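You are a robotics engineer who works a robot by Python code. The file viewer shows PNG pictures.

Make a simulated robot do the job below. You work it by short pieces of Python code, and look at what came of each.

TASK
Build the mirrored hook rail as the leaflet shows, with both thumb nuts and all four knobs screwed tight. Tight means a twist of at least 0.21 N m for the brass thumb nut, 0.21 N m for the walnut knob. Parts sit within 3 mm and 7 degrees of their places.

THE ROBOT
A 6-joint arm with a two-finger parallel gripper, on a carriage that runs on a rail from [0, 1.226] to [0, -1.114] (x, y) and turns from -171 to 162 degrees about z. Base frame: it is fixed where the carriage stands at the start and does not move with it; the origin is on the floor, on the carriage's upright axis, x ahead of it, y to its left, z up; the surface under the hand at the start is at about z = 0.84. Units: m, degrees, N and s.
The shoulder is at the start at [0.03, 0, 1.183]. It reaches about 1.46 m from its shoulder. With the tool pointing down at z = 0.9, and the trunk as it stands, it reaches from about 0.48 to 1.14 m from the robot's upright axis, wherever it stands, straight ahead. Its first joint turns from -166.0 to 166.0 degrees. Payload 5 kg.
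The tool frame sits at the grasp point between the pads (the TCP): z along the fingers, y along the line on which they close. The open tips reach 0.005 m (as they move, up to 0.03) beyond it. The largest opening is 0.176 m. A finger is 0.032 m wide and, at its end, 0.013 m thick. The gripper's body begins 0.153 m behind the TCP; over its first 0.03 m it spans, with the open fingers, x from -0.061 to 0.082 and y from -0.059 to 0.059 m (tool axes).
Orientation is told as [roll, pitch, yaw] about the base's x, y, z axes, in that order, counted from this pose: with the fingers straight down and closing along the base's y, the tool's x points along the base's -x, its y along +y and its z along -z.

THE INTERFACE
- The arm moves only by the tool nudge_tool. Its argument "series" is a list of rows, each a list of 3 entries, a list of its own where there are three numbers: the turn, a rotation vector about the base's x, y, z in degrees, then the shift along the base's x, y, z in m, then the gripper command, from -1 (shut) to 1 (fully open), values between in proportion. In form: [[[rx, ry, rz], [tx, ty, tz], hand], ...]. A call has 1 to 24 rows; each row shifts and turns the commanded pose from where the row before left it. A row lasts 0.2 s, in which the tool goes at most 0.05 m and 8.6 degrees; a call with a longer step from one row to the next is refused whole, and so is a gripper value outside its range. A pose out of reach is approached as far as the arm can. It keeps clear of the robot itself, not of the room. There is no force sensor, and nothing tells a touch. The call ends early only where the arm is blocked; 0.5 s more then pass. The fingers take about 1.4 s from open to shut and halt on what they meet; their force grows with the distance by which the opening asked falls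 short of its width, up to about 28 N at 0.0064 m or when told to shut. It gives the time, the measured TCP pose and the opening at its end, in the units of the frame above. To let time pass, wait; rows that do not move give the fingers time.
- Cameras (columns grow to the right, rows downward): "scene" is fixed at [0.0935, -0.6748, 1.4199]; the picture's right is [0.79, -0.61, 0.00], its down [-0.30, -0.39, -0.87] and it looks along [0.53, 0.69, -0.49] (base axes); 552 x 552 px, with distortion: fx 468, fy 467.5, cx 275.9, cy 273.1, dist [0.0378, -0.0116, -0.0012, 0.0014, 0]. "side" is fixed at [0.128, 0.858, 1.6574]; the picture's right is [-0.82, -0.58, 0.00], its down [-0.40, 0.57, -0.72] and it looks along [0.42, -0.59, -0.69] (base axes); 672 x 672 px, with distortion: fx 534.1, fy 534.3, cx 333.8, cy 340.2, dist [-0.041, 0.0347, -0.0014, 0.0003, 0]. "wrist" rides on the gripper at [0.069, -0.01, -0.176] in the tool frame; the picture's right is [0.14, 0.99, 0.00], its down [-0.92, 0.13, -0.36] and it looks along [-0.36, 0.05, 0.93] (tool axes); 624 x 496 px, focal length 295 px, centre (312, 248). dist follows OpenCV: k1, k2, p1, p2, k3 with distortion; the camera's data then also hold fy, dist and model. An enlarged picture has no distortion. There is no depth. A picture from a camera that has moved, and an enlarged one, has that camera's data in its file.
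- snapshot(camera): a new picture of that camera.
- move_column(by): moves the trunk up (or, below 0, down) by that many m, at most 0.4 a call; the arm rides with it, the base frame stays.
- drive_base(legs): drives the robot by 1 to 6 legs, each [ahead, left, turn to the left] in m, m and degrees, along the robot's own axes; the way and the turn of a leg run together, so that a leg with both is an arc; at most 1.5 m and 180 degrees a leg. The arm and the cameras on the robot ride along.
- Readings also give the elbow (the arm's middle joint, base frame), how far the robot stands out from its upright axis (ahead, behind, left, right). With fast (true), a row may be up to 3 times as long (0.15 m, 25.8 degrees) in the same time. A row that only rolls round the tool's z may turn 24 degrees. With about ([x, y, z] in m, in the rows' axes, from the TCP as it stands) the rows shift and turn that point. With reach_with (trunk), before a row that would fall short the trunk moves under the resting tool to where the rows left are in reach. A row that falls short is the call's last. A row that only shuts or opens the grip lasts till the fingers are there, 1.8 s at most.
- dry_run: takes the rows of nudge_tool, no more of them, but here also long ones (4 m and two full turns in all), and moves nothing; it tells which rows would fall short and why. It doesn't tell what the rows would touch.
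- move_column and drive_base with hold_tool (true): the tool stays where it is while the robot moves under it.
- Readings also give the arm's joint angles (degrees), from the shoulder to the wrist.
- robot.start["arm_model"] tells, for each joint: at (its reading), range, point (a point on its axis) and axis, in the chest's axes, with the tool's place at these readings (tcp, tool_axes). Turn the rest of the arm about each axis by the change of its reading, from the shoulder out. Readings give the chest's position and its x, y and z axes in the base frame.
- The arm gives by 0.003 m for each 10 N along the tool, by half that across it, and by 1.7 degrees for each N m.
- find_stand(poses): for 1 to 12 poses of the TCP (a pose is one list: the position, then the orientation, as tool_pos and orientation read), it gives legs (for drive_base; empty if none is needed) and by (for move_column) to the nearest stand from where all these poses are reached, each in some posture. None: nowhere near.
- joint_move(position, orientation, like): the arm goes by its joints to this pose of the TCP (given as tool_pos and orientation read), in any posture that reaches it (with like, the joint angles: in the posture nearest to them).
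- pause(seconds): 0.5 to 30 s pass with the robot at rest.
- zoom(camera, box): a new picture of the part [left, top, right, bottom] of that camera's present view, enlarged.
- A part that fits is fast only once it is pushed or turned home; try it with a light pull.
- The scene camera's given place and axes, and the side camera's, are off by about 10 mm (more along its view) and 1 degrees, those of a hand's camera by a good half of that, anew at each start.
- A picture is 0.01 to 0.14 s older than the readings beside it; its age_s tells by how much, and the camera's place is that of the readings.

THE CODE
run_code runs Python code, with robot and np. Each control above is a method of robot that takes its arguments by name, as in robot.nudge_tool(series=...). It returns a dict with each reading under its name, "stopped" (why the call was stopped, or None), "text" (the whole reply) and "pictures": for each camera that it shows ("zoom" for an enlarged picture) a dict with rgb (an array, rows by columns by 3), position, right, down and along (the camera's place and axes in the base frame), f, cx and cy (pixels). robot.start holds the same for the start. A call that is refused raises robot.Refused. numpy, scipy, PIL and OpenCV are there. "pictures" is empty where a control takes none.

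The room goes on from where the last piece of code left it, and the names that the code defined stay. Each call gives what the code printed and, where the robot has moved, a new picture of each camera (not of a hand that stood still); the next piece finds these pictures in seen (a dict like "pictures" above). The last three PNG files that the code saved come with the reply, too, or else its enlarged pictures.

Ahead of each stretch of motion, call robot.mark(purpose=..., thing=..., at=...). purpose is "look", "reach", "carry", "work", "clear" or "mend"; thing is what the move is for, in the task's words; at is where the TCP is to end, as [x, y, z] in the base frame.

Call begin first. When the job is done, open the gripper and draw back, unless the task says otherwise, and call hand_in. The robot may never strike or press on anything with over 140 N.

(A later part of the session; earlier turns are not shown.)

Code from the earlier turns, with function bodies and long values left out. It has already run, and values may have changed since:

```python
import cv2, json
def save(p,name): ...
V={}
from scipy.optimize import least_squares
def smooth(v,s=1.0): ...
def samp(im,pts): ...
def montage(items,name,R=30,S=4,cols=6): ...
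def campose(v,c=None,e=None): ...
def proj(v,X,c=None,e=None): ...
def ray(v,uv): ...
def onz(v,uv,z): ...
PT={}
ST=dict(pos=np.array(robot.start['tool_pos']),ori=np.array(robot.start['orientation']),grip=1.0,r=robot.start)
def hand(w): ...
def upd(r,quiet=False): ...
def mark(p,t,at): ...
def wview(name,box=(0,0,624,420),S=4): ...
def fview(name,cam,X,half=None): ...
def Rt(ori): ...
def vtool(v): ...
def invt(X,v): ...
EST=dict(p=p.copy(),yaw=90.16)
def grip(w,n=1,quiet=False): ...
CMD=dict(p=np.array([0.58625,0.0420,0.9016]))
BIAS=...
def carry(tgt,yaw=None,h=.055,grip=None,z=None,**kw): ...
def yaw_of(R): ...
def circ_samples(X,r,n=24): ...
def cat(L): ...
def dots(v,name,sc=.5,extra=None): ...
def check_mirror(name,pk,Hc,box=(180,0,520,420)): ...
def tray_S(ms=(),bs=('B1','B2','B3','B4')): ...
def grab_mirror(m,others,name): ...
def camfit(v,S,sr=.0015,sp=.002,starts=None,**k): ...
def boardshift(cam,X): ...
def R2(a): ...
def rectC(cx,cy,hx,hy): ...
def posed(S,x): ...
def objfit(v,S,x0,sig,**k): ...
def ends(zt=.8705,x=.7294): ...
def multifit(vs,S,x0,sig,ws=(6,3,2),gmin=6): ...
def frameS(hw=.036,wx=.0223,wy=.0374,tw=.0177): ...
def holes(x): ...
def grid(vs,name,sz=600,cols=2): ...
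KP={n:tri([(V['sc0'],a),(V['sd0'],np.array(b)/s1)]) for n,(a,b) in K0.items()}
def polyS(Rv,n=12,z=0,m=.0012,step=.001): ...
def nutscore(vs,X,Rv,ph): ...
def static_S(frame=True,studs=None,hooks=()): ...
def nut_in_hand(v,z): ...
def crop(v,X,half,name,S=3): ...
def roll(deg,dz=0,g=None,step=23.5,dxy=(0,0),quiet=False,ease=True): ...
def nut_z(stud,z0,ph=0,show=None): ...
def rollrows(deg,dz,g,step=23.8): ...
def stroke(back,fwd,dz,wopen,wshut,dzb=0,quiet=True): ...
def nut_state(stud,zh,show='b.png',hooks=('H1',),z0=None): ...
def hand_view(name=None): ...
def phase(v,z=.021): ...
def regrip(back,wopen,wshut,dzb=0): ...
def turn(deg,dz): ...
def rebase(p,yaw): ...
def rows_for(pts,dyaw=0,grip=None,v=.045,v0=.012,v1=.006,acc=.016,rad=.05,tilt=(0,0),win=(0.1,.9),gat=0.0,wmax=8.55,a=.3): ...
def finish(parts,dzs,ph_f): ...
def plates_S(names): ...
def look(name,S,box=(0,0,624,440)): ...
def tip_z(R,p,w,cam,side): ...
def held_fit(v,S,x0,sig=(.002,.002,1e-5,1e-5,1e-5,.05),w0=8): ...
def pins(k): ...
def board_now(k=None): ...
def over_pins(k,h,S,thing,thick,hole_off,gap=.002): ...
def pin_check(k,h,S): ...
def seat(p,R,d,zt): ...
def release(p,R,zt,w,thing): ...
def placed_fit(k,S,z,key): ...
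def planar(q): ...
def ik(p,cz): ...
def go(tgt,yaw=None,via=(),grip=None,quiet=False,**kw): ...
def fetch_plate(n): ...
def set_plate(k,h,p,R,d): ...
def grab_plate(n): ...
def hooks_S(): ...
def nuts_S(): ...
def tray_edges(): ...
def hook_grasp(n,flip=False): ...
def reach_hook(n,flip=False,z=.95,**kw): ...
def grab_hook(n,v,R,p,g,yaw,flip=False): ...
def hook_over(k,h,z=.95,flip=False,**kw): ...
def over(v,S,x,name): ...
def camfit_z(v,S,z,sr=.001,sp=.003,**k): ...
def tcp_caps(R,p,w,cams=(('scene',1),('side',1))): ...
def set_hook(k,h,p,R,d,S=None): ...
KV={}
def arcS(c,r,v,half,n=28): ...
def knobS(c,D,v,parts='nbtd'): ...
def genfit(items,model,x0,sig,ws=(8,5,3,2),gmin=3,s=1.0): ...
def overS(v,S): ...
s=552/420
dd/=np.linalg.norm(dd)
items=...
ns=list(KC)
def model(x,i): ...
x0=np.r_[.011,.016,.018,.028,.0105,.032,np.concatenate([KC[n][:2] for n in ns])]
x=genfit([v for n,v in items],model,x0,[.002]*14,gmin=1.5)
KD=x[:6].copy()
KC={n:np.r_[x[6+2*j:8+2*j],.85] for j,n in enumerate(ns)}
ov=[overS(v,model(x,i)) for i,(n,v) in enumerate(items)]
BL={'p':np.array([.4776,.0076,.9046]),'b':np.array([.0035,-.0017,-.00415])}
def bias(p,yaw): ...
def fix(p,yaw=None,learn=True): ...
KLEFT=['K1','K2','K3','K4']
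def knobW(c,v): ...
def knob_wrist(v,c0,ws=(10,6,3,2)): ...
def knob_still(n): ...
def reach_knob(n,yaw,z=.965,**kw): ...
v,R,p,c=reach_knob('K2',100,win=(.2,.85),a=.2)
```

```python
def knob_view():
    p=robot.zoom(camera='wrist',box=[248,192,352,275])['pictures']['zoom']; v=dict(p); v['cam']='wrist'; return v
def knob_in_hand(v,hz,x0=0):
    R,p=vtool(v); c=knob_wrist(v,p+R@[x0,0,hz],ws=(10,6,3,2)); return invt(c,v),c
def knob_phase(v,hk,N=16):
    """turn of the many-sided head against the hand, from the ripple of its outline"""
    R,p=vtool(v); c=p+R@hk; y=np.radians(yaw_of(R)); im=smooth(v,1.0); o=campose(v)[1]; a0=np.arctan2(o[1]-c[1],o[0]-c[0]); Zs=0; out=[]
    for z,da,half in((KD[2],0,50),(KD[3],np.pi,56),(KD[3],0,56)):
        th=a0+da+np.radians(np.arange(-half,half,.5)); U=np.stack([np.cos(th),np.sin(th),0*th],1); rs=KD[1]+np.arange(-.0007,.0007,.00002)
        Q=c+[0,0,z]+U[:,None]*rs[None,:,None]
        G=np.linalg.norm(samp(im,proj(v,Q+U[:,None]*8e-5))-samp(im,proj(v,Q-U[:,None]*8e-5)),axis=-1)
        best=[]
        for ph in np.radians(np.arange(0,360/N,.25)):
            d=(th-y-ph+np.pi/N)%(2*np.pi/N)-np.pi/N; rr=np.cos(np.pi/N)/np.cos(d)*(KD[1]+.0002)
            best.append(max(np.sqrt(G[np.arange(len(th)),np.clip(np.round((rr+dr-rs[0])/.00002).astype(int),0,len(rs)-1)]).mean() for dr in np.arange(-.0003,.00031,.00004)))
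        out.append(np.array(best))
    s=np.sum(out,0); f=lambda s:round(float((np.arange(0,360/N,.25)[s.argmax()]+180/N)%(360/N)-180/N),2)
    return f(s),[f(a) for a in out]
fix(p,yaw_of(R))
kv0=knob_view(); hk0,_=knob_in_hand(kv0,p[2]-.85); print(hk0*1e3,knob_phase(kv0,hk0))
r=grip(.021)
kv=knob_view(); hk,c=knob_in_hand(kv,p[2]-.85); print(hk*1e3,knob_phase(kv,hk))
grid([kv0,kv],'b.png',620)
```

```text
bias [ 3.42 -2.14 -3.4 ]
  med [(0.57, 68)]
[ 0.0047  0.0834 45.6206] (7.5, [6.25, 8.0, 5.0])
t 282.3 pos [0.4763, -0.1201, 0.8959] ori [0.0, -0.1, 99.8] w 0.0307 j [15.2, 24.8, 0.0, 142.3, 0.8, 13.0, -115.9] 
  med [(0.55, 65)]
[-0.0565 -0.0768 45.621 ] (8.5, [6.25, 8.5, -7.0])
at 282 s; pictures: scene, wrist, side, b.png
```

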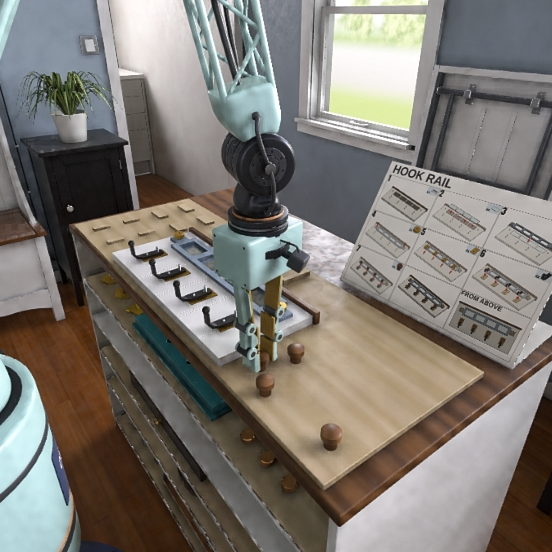

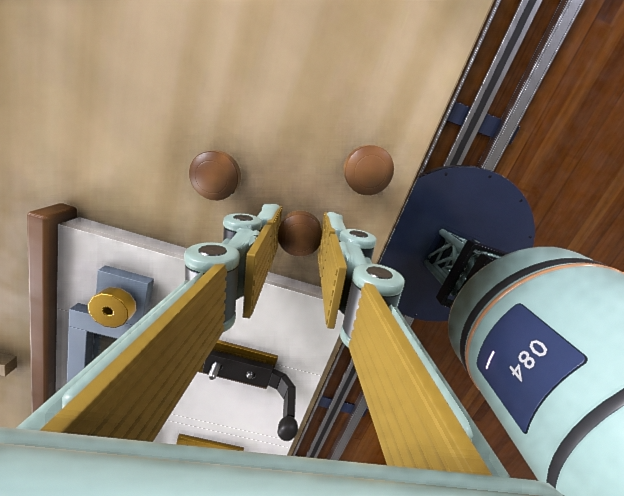

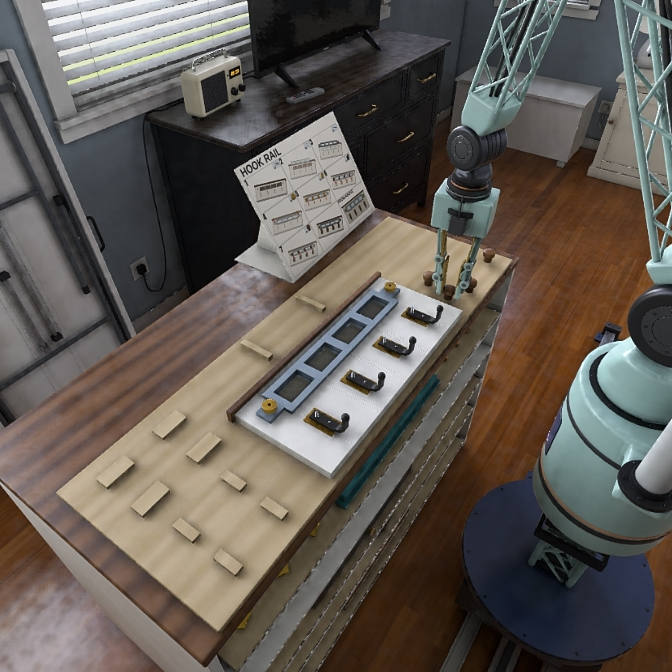

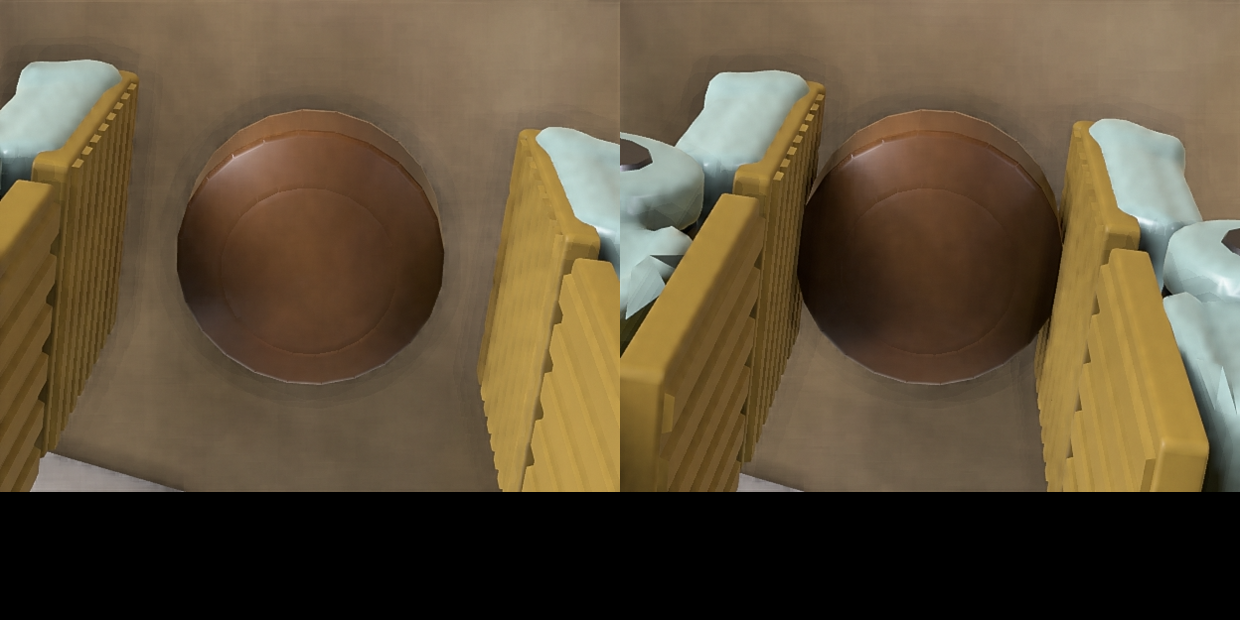

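```python
for N in (16,18,20,24): print(N,knob_phase(kv0,hk0,N),knob_phase(kv,hk,N))
def j1_of(X): return -np.degrees(np.arctan2(X[1],X[0]-.03))
def knob_fixed(c0,sig=(.001,.001,.002),ws=(5,3,2),parts='nbt',show=None):
    vs=[fview(None,cam,c0+[0,0,.012],h_) for cam,h_ in(('scene',24),('side',20))]
    x=genfit(vs,lambda x,i:knobS(x,KD,vs[i],parts),c0,sig,ws=ws,gmin=1.5)
    if show: grid([overS(v,knobS(x,KD,v,parts)) for v in vs],show,600)
    return x
def knob_check(k,hk,show=True):
    v,R,p=look('wp',board_now(k)); 
    if show: dots(v,'a.png')
    hk2,_=knob_in_hand(knob_view(),hk[2],hk[0]); d=p+R@hk2-PT['T%dt'%k]
    print('  in hand',(hk2*1e3).round(2),'knob foot - stud top',(d*1e3).round(2)); return v,R,p,d
def knob_over(k,hk,**kw):
    T=PT['T%dt'%k]; yaw=round(164-j1_of(T)); t=T+[0,0,.003]-Rt([0,0,yaw])@hk
    mark('carry','walnut knob',t-[0,0,.012])
    carry(t,yaw=yaw,z=.985,v1=.002,rad=.035,**kw)
    v,R,p,d=knob_check(k,hk)
    c=T+d; x=knob_fixed(c,show='b.png'); print('  fixed cams - wrist',((x-c)*1e3).round(2))
    return v,R,p,d
KLEFT.remove('K2')
v,R,p,d=knob_over(1,hk,win=(.1,.85),a=.2)
```

```text
16 (7.5, [6.25, 8.0, 5.0]) (8.5, [6.25, 8.5, -7.0])
18 (2.0, [0.5, 2.0, 3.0]) (1.5, [1.0, 2.0, -3.5])
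20 (5.75, [3.25, -5.25, -2.75]) (5.75, [1.0, 6.75, -3.75])
24 (4.5, [4.25, 4.5, 5.5]) (4.75, [4.75, 4.5, 5.25])
t 286.7 pos [0.5068, 0.3654, 0.9423] ori [0.1, 0.1, -158.1] w 0.0307 j [-37.5, 26.9, 0.0, 124.2, -0.1, 28.8, -164.3] 
   reading - aim (mm) [ 0.2 -0.3  0.2]
  inl 790 med 0.35 tool [0.5073 0.3675 0.942 ] [  -0.14    0.11 -158.06] e [0.05 0.1  0.01] minus aim [ 0.2  -0.37  0.42]
  med [(0.58, 70)]
  in hand [-0.16  0.06 45.62] knob foot - stud top [ 0.2  -0.4   3.42]
  med [(0.56, 66), (0.69, 45)]
  fixed cams - wrist [-0.08  0.07  0.49]
at 287 s; pictures: scene, wrist, side, a.png, b.png
```

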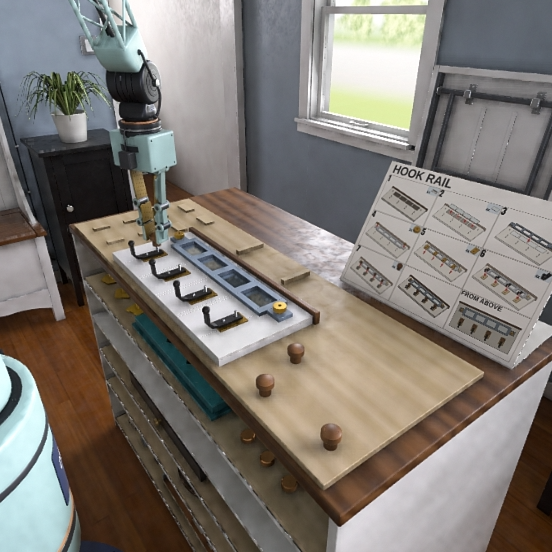

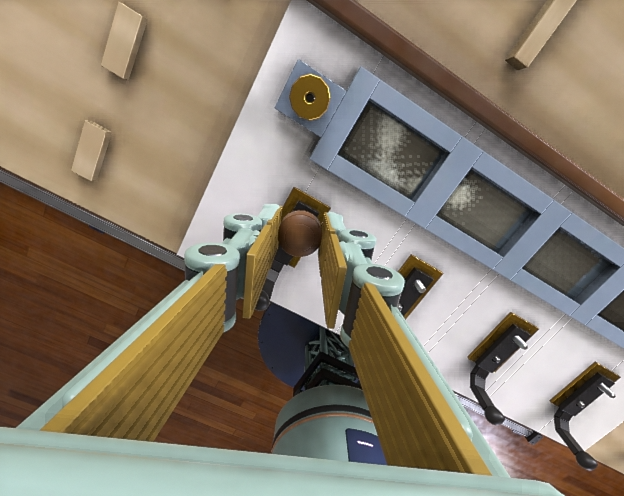

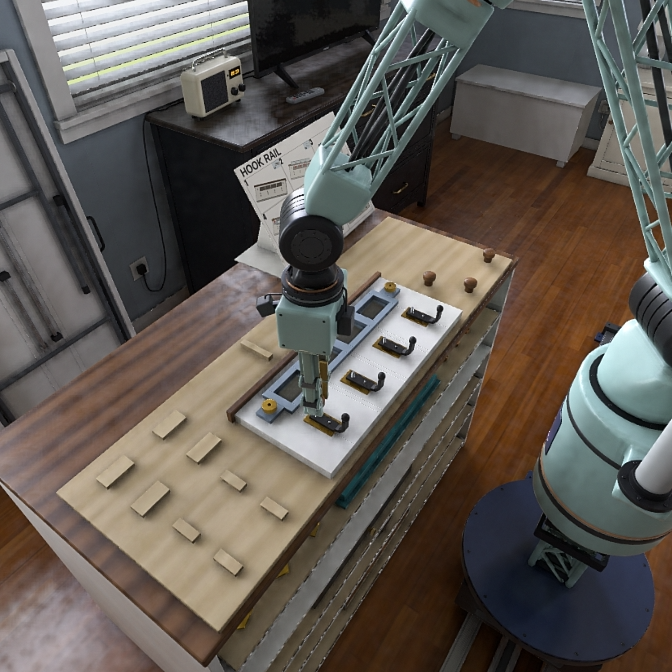

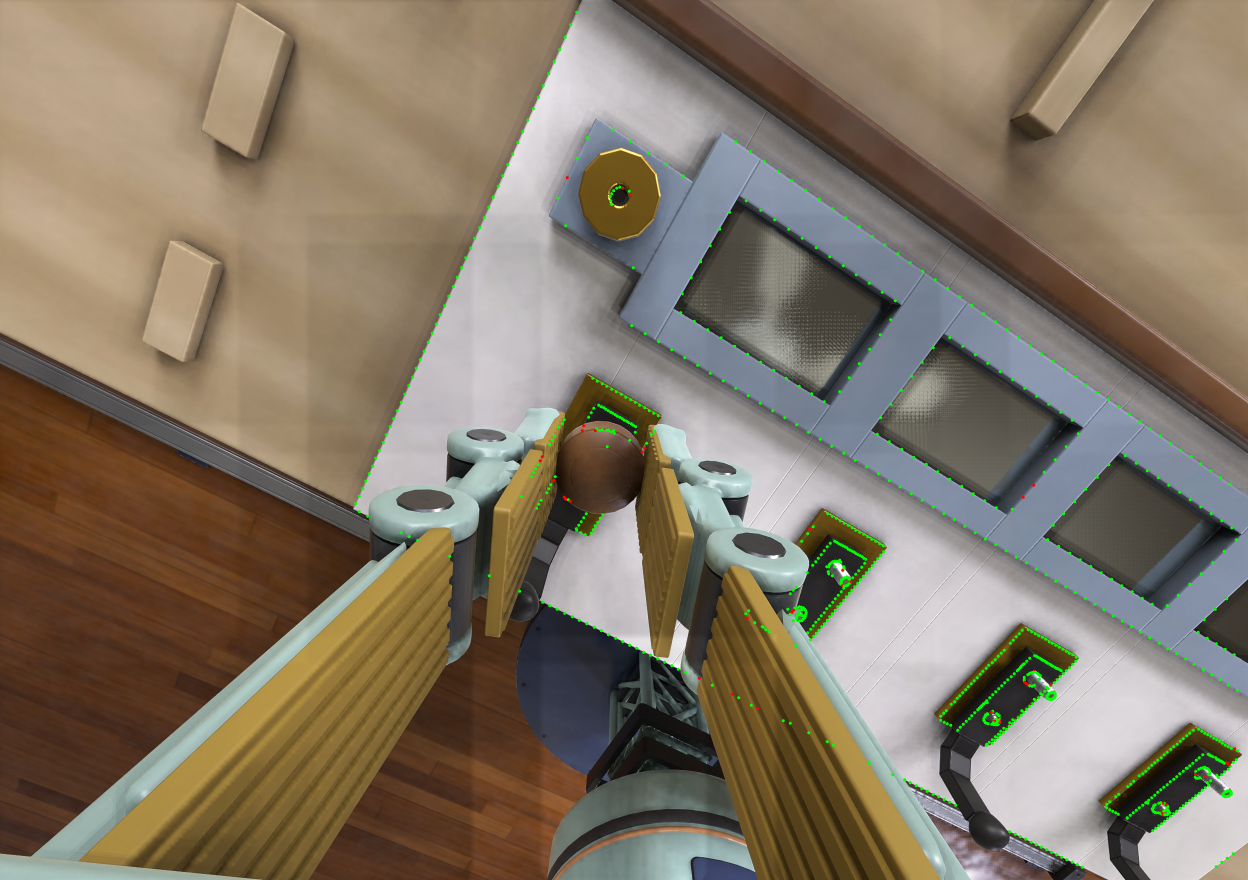

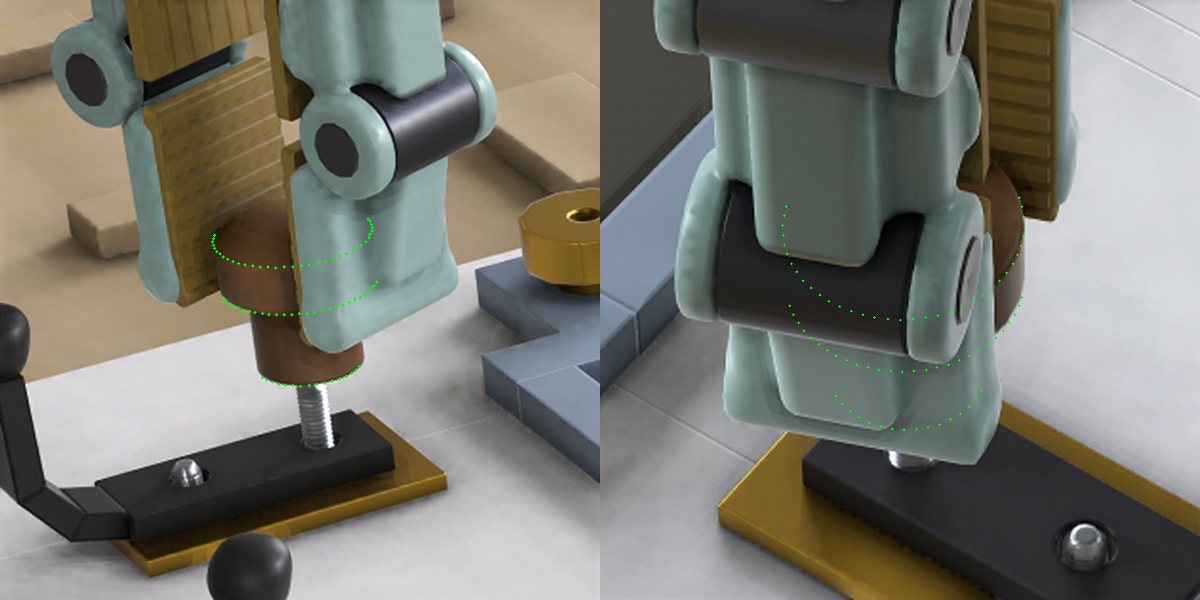

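```python
def knob_down(k,hk,R,p,d,zb=.8837):
    fix(p,yaw_of(R)); T=PT['T%dt'%k]; t=np.r_[p[:2]-d[:2],zb+hk[2]]
    go(t,via=[np.r_[t[:2],p[2]-max(.0003,d[2]-.0012)]],v=.004,v0=.0015,v1=.001,acc=.001,rad=.0007)
    v,R,p,d=knob_check(k,hk,show=False)
    c=T+d; x=knob_fixed(c,show='b.png'); print('  fixed cams - wrist',((x-c)*1e3).round(2),'gap to hook %.2f'%((x[2]-.8797)*1e3))
    return v,R,p,d
v,R,p,d=knob_down(1,hk,R,p,d)
kv=knob_view(); print(knob_phase(kv,hk,24))
```

```text
bias [ 4.12 -0.32 -3.47]
t 288.3 pos [0.5066, 0.3663, 0.93] ori [0.1, 0.1, -158.1] w 0.0307 j [-37.6, 27.9, 0.0, 124.5, -0.1, 27.5, -164.3] 
   reading - aim (mm) [-0.5 -1.6  0.7]
  inl 718 med 0.39 tool [0.5074 0.368  0.9298] [  -0.12    0.1  -158.07] e [ 0.19 -0.   -0.03] minus aim [0.36 0.15 0.52]
  med [(0.79, 70)]
  in hand [-0.12 -0.02 45.62] knob foot - stud top [ 0.36  0.23 -8.78]
  med [(0.53, 65), (0.63, 48)]
  fixed cams - wrist [-0.15  0.22  0.85] gap to hook 5.37
(4.75, [4.75, 4.75, 5.0])
at 288 s; pictures: scene, wrist, side, b.png
```

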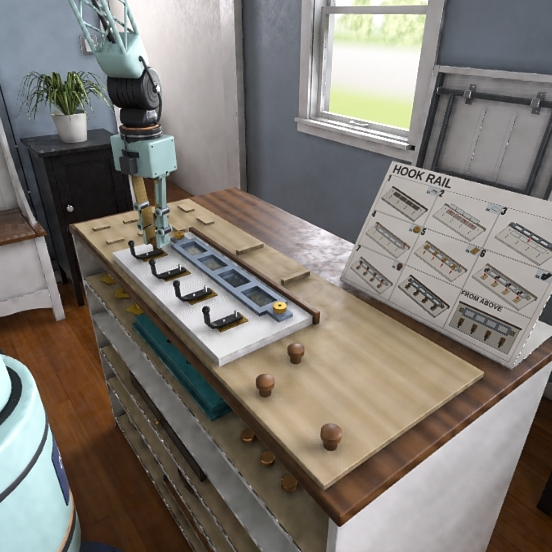

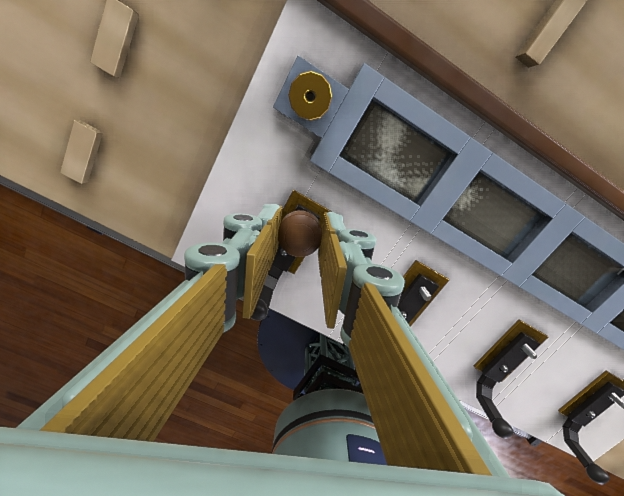

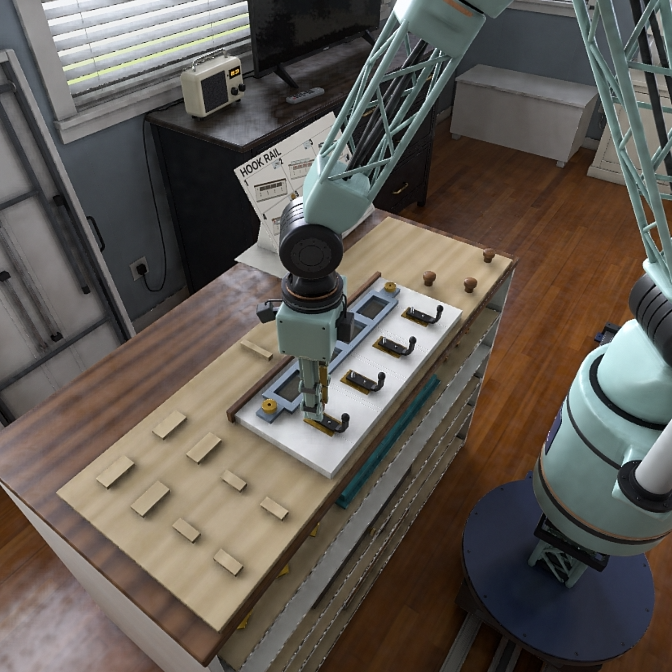

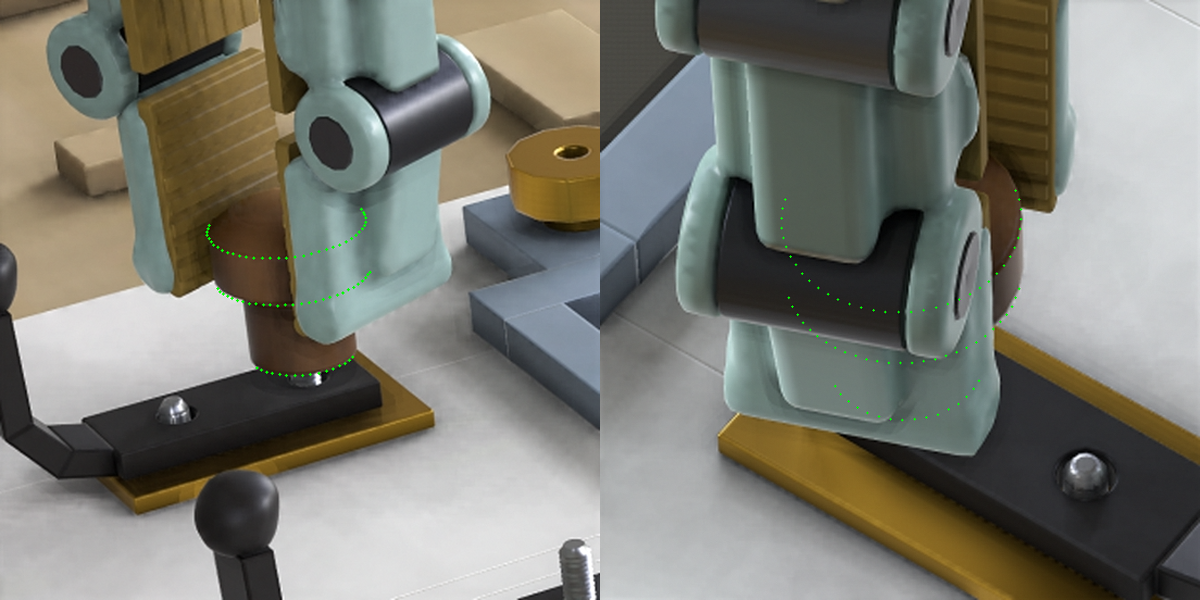

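```python
T=PT['T1t']; fix(p,yaw_of(R),learn=False)
mark('work','walnut knob',np.r_[T[:2],.8797+hk[2]])
def knob_z(k,z0,show=None,parts='nbt'):
    T=PT['T%dt'%k]; X=np.r_[T[:2],z0]; vs=[fview(None,cam,X+[0,0,.012],h_) for cam,h_ in(('scene',24),('side',20))]
    zs=np.arange(z0-.004,z0+.004,.0001); sc=[]
    for v in vs:
        im=smooth(v,1.0); s=[]
        for z in zs:
            Xs,Ts=knobS(np.r_[T[:2],z],KD,v,parts); P=proj(v,Xs); Tn=proj(v,Xs+Ts*1e-4)-P; N=np.stack([Tn[:,1],-Tn[:,0]],1); N/=np.linalg.norm(N,axis=1)[:,None]
            s.append(np.sqrt(np.linalg.norm(samp(im,P+.7*N)-samp(im,P-.7*N),axis=-1)).mean())
        sc.append(np.array(s))
    zb=zs[(sc[0]+sc[1]).argmax()]
    print('  gap to hook (mm): scene %.1f side %.1f both %.1f'%tuple((z-.8797)*1e3 for z in(zs[sc[0].argmax()],zs[sc[1].argmax()],zb)))
    if show: grid([overS(v,knobS(np.r_[T[:2],zb],KD,v,parts)) for v in vs],show,600)
    return zb
knob_z(1,.885)
r=turn(329,-.0020); upd(r)
v,R,p,d=knob_check(1,hk,show=False); knob_z(1,.883,'b.png'); kv=knob_view(); print(knob_phase(kv,hk,24)); save(kv,'a.png')
```

```text
gap to hook (mm): scene 5.8 side 7.3 both 5.9
t 292.8 pos [0.5071, 0.366, 0.9295] ori [-0.2, -0.1, -126.7] w 0.0307 j [-37.5, 28.1, 0.0, 124.5, 0.1, 27.5, 164.2] 
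  inl 433 med 0.39 tool [0.5071 0.3681 0.9277] [  -0.15   -0.   -126.75] e [ 0.11  0.02 -0.02] minus aim [-0.33  0.04 -0.13]
  med [(0.7, 65)]
  in hand [-0.18  0.01 45.62] knob foot - stud top [ -0.08   0.09 -10.91]
  gap to hook (mm): scene 3.6 side 4.0 both 3.7
(4.75, [4.75, 5.25, 4.5])
at 293 s; pictures: scene, wrist, side, b.png, a.png
```

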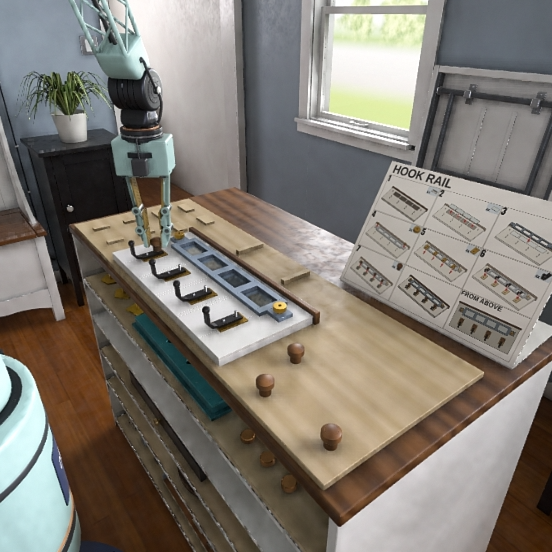

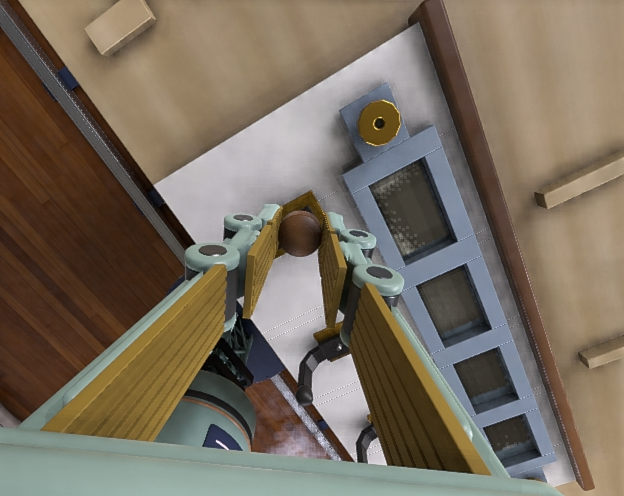

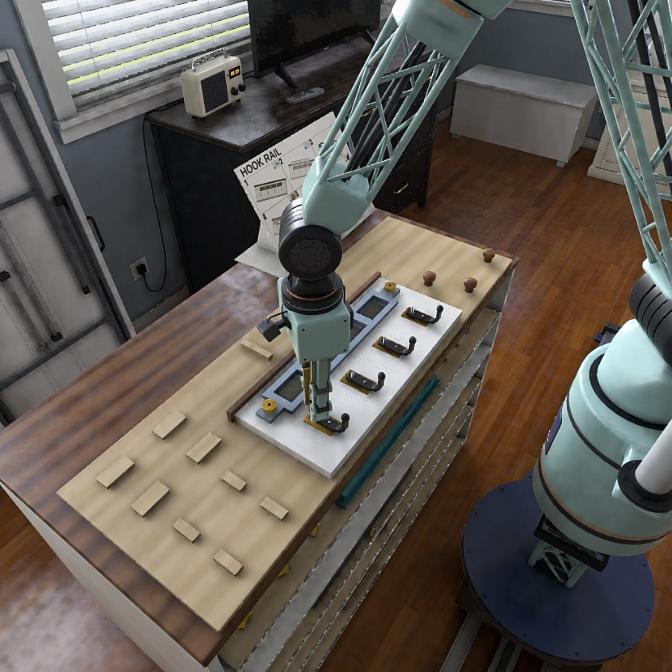

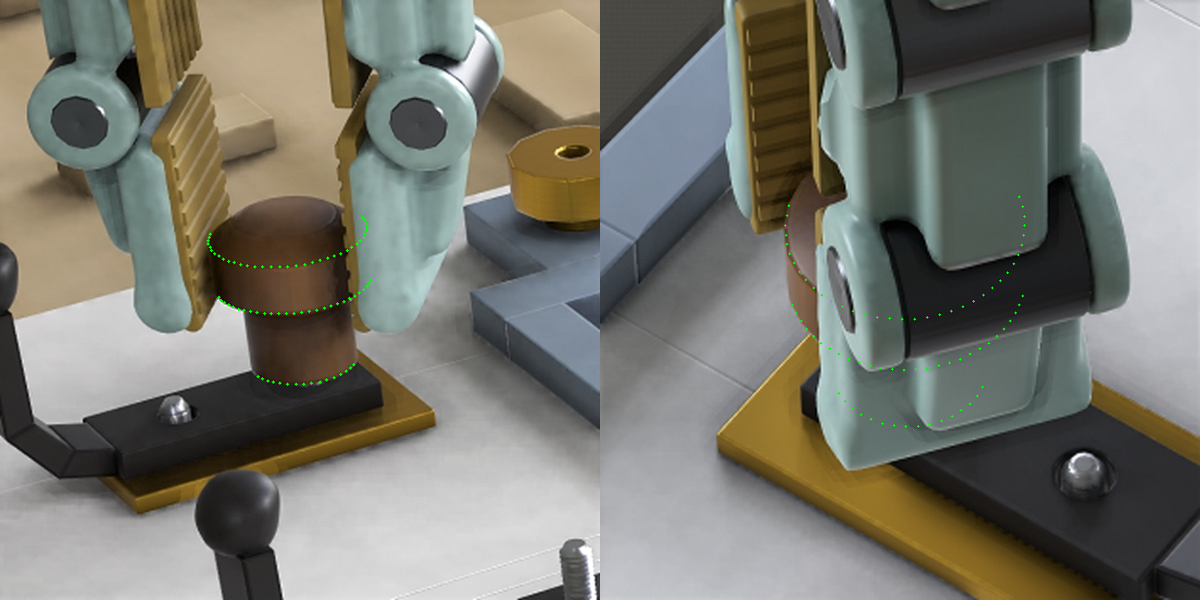

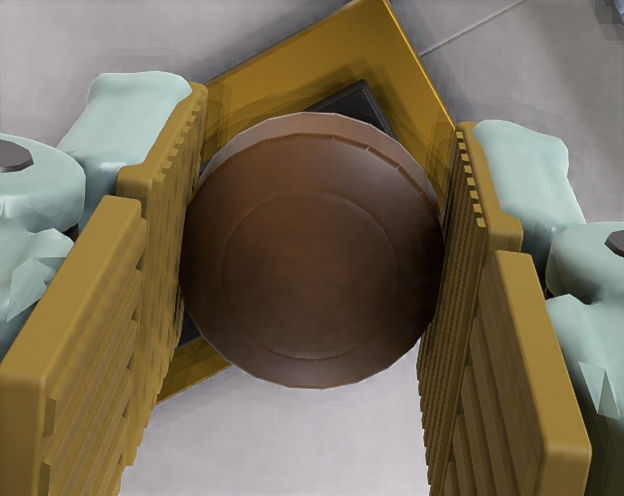

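```python
r=regrip(315,.039,.021); upd(r)
knob_z(1,.883); kv=knob_view(); print(knob_in_hand(kv,hk[2])[0]*1e3,knob_phase(kv,hk,24))
r=turn(315,-.0009); upd(r)
v,R,p,d=knob_check(1,hk,show=False); knob_z(1,.882,'b.png'); kv=knob_view(); print(knob_phase(kv,hk,24))
```

```text
t 297.9 pos [0.5072, 0.3661, 0.9296] ori [0.1, -0.2, -172.2] w 0.0307 j [-37.6, 28.1, 0.0, 124.4, -0.2, 27.7, -150.0] 
  gap to hook (mm): scene 3.5 side 3.9 both 3.5
  med [(0.6, 69)]
[-0.1874 -0.1472 45.6206] (5.0, [5.0, 4.75, 5.0])
t 302.1 pos [0.5069, 0.3658, 0.9277] ori [-0.1, -0.1, -127.1] w 0.0307 j [-37.5, 28.2, 0.0, 124.5, 0.1, 27.4, 164.6] 
  inl 420 med 0.41 tool [0.5071 0.3681 0.9269] [  -0.07   -0.02 -127.12] e [ 0.02 -0.01 -0.  ] minus aim [-0.35  0.09 -0.05]
  med [(0.87, 69)]
  in hand [-0.24  0.02 45.62] knob foot - stud top [ -0.09   0.04 -11.73]
  gap to hook (mm): scene 2.7 side 2.8 both 2.7
(4.75, [4.75, 5.5, 4.25])
at 302 s; pictures: scene, wrist, side, b.png
```

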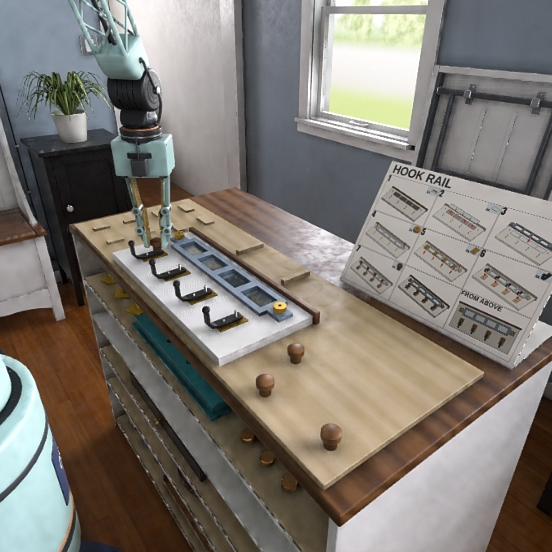

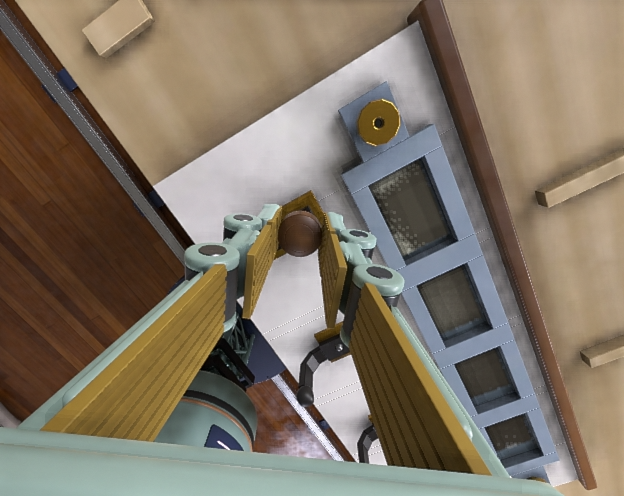

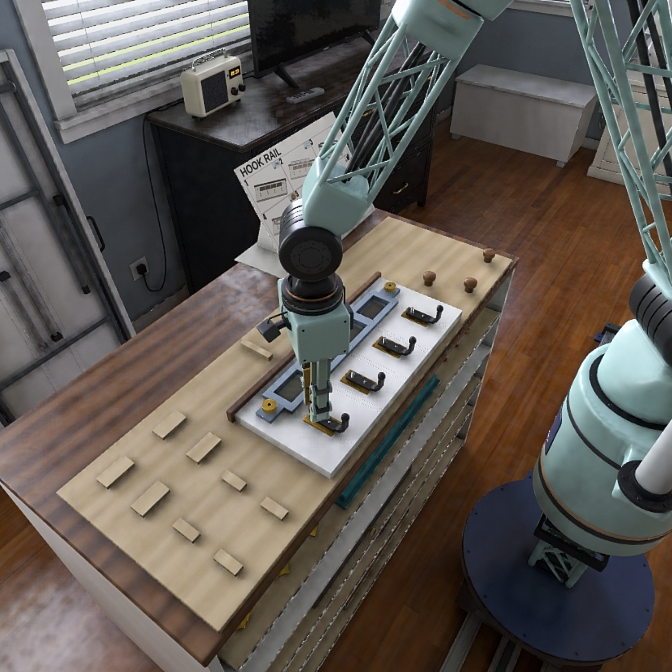

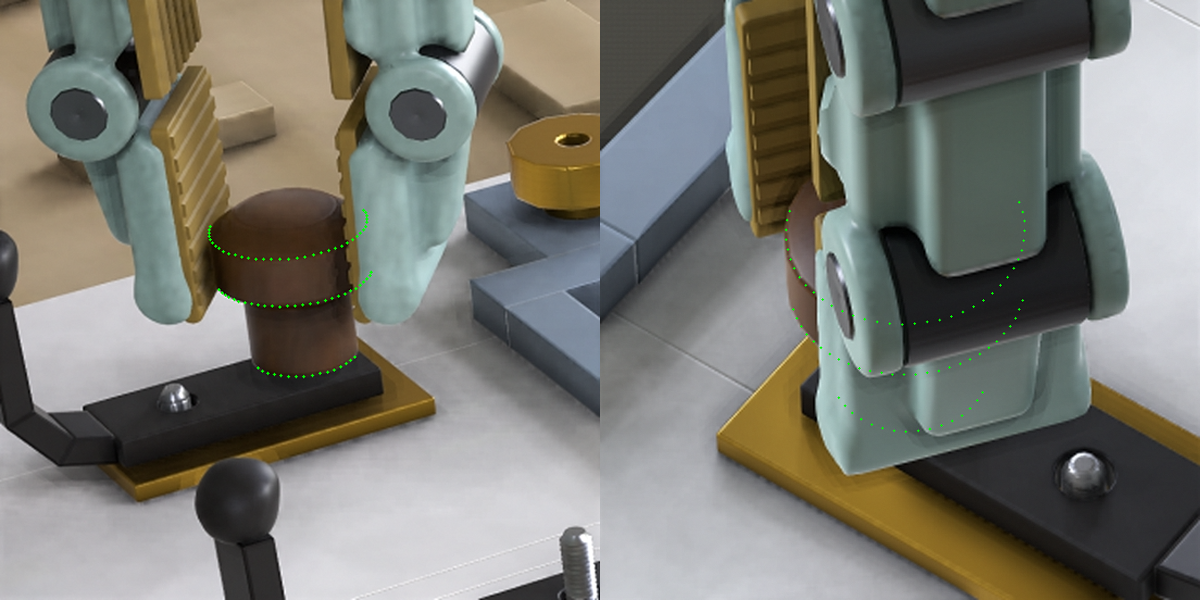

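```python
print(ST['r']['joints allow a turn about the tool\'s z of'] if 'joints allow a turn about the tool\'s z of' in ST['r'] else ST['r']['text'])
def kph():
    kv=knob_view(); h_,_=knob_in_hand(kv,hk[2],hk[0]); V['kv']=kv; return knob_phase(kv,h_,24)[0]
def kstroke(k,back,fwd,dz=None,z0=.881):
    regrip(back,.039,.021); a=kph(); w0=ST['r']['grip_width']
    r=turn(fwd,-fwd/360*.001 if dz is None else dz); b=kph()
    print('t',r['time_s'],'w',w0,r['grip_width'],'j7',r['joint angles'][-1],'phase',a,b,r['stopped']); return knob_z(k,z0,'b.png'),a,b
kstroke(1,330,334); kstroke(1,337,337)
```

```text
[0.0, -330.0]
  med [(0.77, 64)]
  med [(0.6, 67)]
t 311.6 w 0.0307 0.0307 j7 169.4 phase 4.75 5.0 None
  gap to hook (mm): scene 1.7 side 4.0 both 1.6
  med [(0.57, 51)]
  med [(0.61, 60)]
t 321.6 w 0.0307 0.0307 j7 168.8 phase -3.0 -3.25 None
  gap to hook (mm): scene 0.8 side -0.5 both 0.8
at 322 s; pictures: scene, wrist, side, b.png
```

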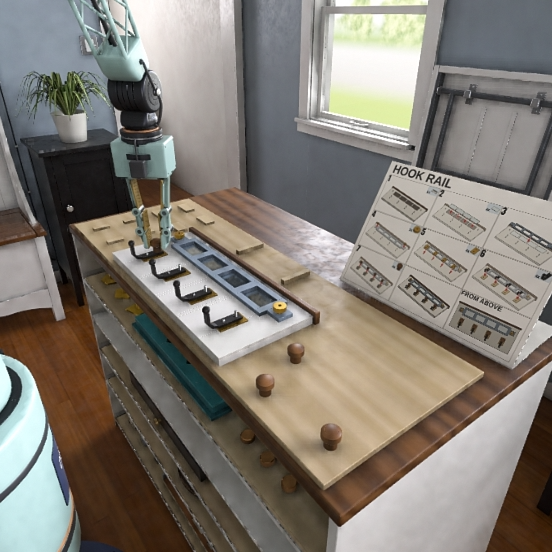

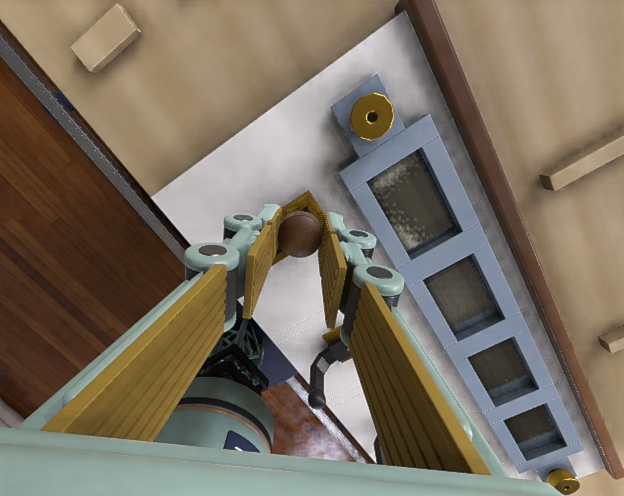

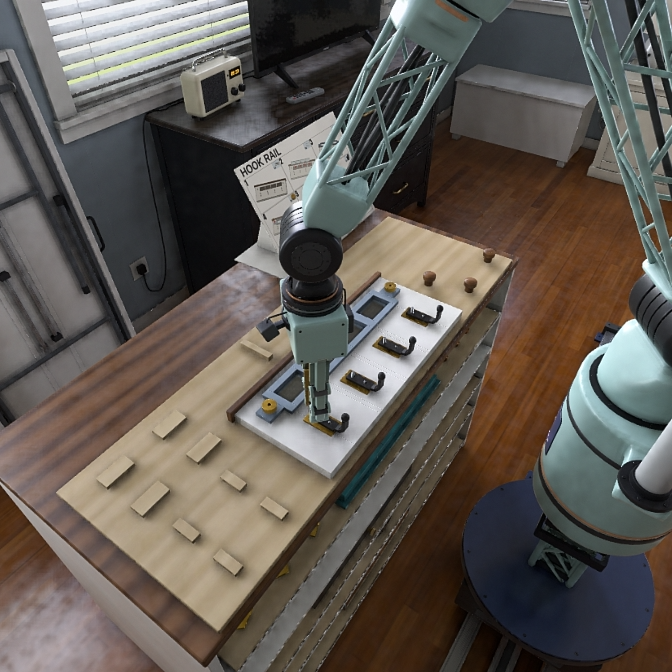

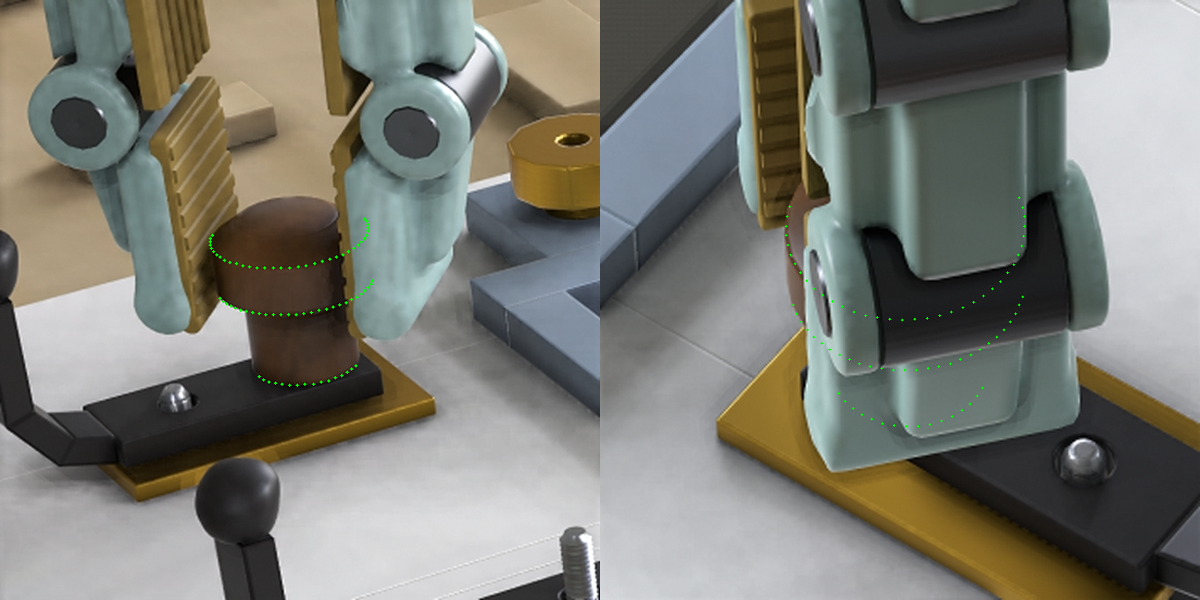

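```python
def kfinish(k,parts,dz_total):
    ph0=kph(); print('start',ST['r']['grip_width'],ph0); left=dz_total; V['kvs']=[V['kv']]
    for d_ in parts:
        dz=min(left,d_/360*.001); left-=dz
        r=turn(d_,-dz); ph=kph(); V['kvs'].append(V['kv']); slip=(ph-ph0)%15
        still=abs((ph-ph0-d_+7.5)%15-7.5)<1.6; free=abs((ph-ph0+7.5)%15-7.5)<1.2
        print(r['time_s'],'turned',d_,'w',r['grip_width'],'yaw',r['orientation'][2],'j7',r['joint angles'][-1],'phase',ph,'STILL' if still else 'free' if free else 'slipped in part',r['stopped']); ph0=ph
        if still: return True
    return False
regrip(337,.039,.021)
print(kfinish(1,[202,52,37,37],.0008)); knob_z(1,.881,'b.png'); grid(V['kvs'],'a.png',420,3)
```

```text
med [(0.52, 51)]
start 0.0307 4.5
  med [(0.65, 65)]
329.9 turned 202 w 0.0302 yaw 4.4 j7 33.4 phase 0.5 slipped in part None
  med [(0.49, 59)]
331.1 turned 52 w 0.0309 yaw -47.8 j7 85.9 phase 2.25 slipped in part None
  med [(0.46, 49)]
332.3 turned 37 w 0.0309 yaw -84.7 j7 122.1 phase -6.5 STILL None
True
  gap to hook (mm): scene 0.4 side -0.0 both 0.1
at 332 s; pictures: scene, wrist, side, b.png, a.png
```

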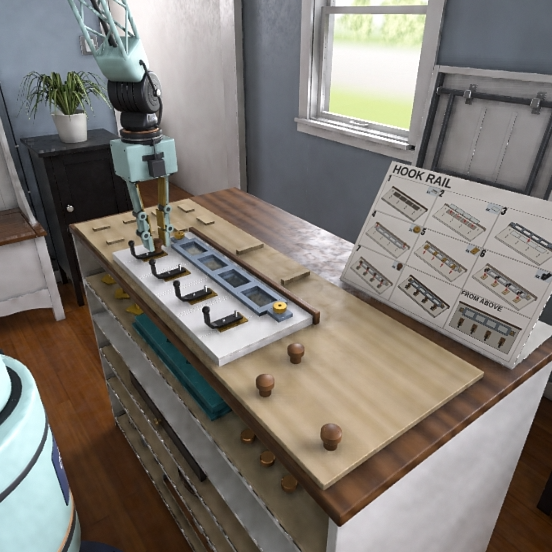

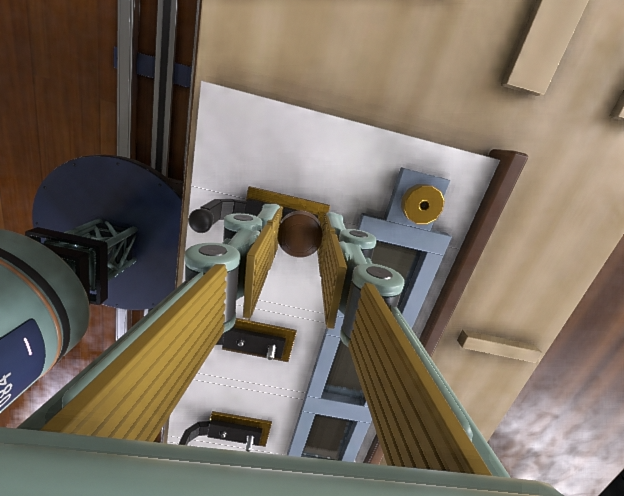

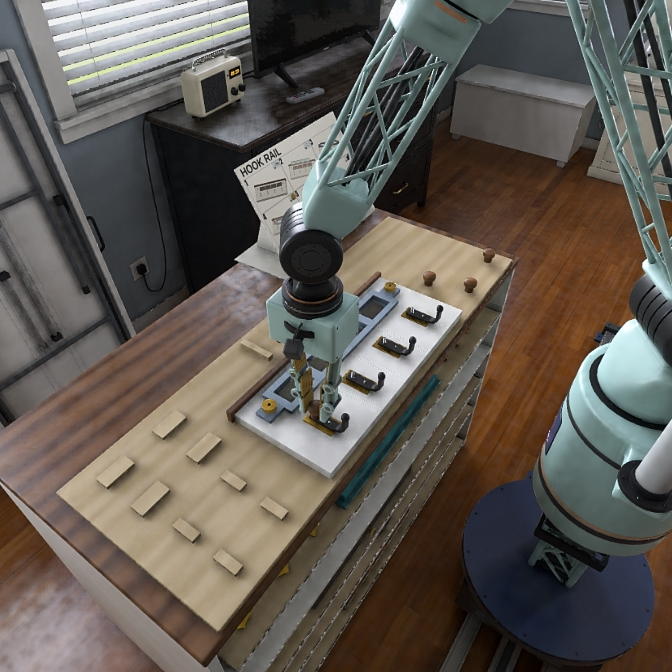

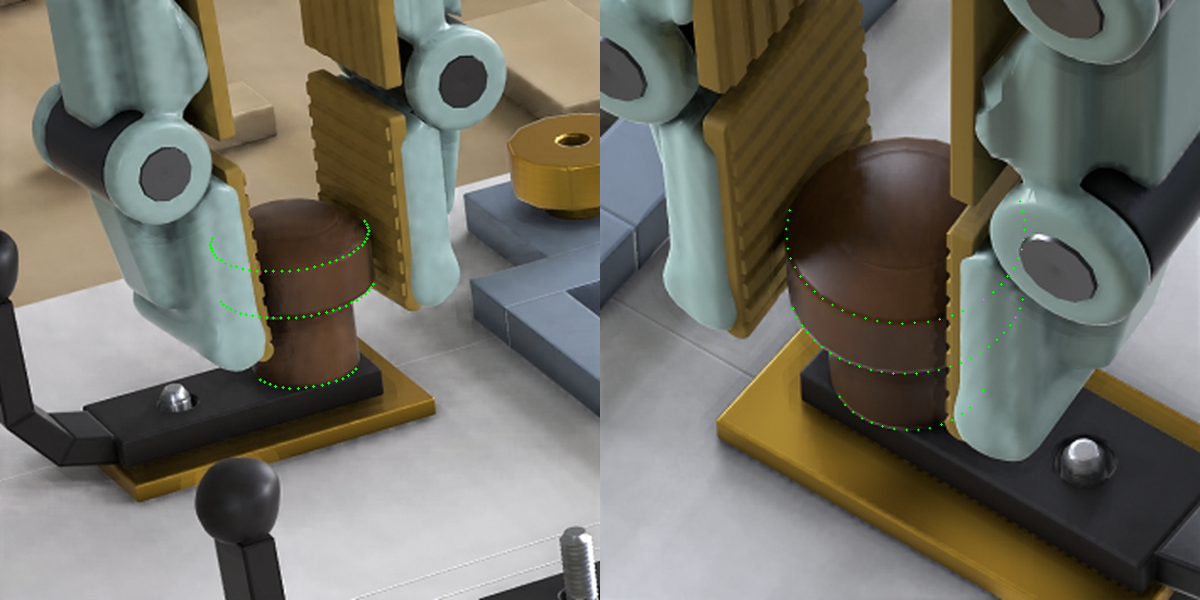

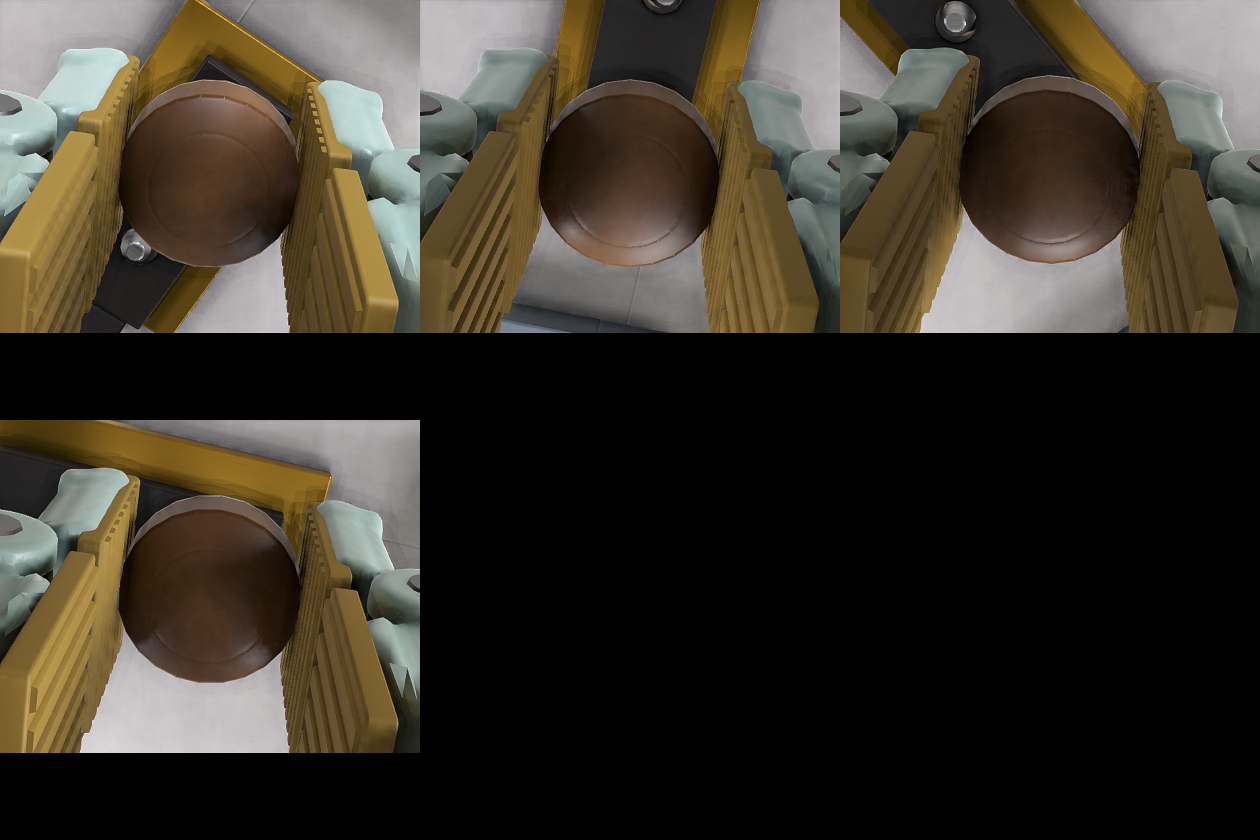

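```python
def knob_release(k):
    S=board_now(k); v1,R1,p1=look('wa',S); o1=ST['r']['orientation']
    mark('clear','walnut knob',EST['p']+[0,0,.05]); r=grip(.045,quiet=True)
    v2,R2,p2=look('wb',S); dy=yaw_of(R1)-yaw_of(R2)
    print('  spring-back %.3f deg = %.2f N m; readings'%(dy,dy/1.7),o1,r['orientation'])
    fix(p2,yaw_of(R2)); return v2,R2,p2
v,R,p=knob_release(1)
for n in KLEFT: knob_still(n)
print(EST)
```

```text
inl 449 med 0.38 tool [0.5071 0.3677 0.9225] [ -0.    -0.08 -84.58] e [-0.29  0.1   0.02] minus aim [-0.32 -0.37 -1.79]
  inl 480 med 0.33 tool [0.507  0.3677 0.9224] [  0.05   0.22 -85.15] e [ 0.03  0.07 -0.11] minus aim [-0.42 -0.29 -1.83]
  spring-back 0.567 deg = 0.33 N m; readings [-0.1, 0.0, -84.7] [0.1, 0.2, -85.2]
  bias [ 4.06 -0.46 -4.78]
  med [(0.46, 97)]
   K1 moved [-0.11 -0.08]
  med [(0.48, 97)]
   K3 moved [ 0.01 -0.  ]
  med [(0.55, 93)]
   K4 moved [0.02 0.02]
{'p': array([0.507 , 0.3677, 0.9224]), 'yaw': np.float64(-85.14587616199441)}
at 333 s; pictures: scene, wrist, side, 2183_zoom.png, 2184_zoom.png, 2185_zoom.png
```

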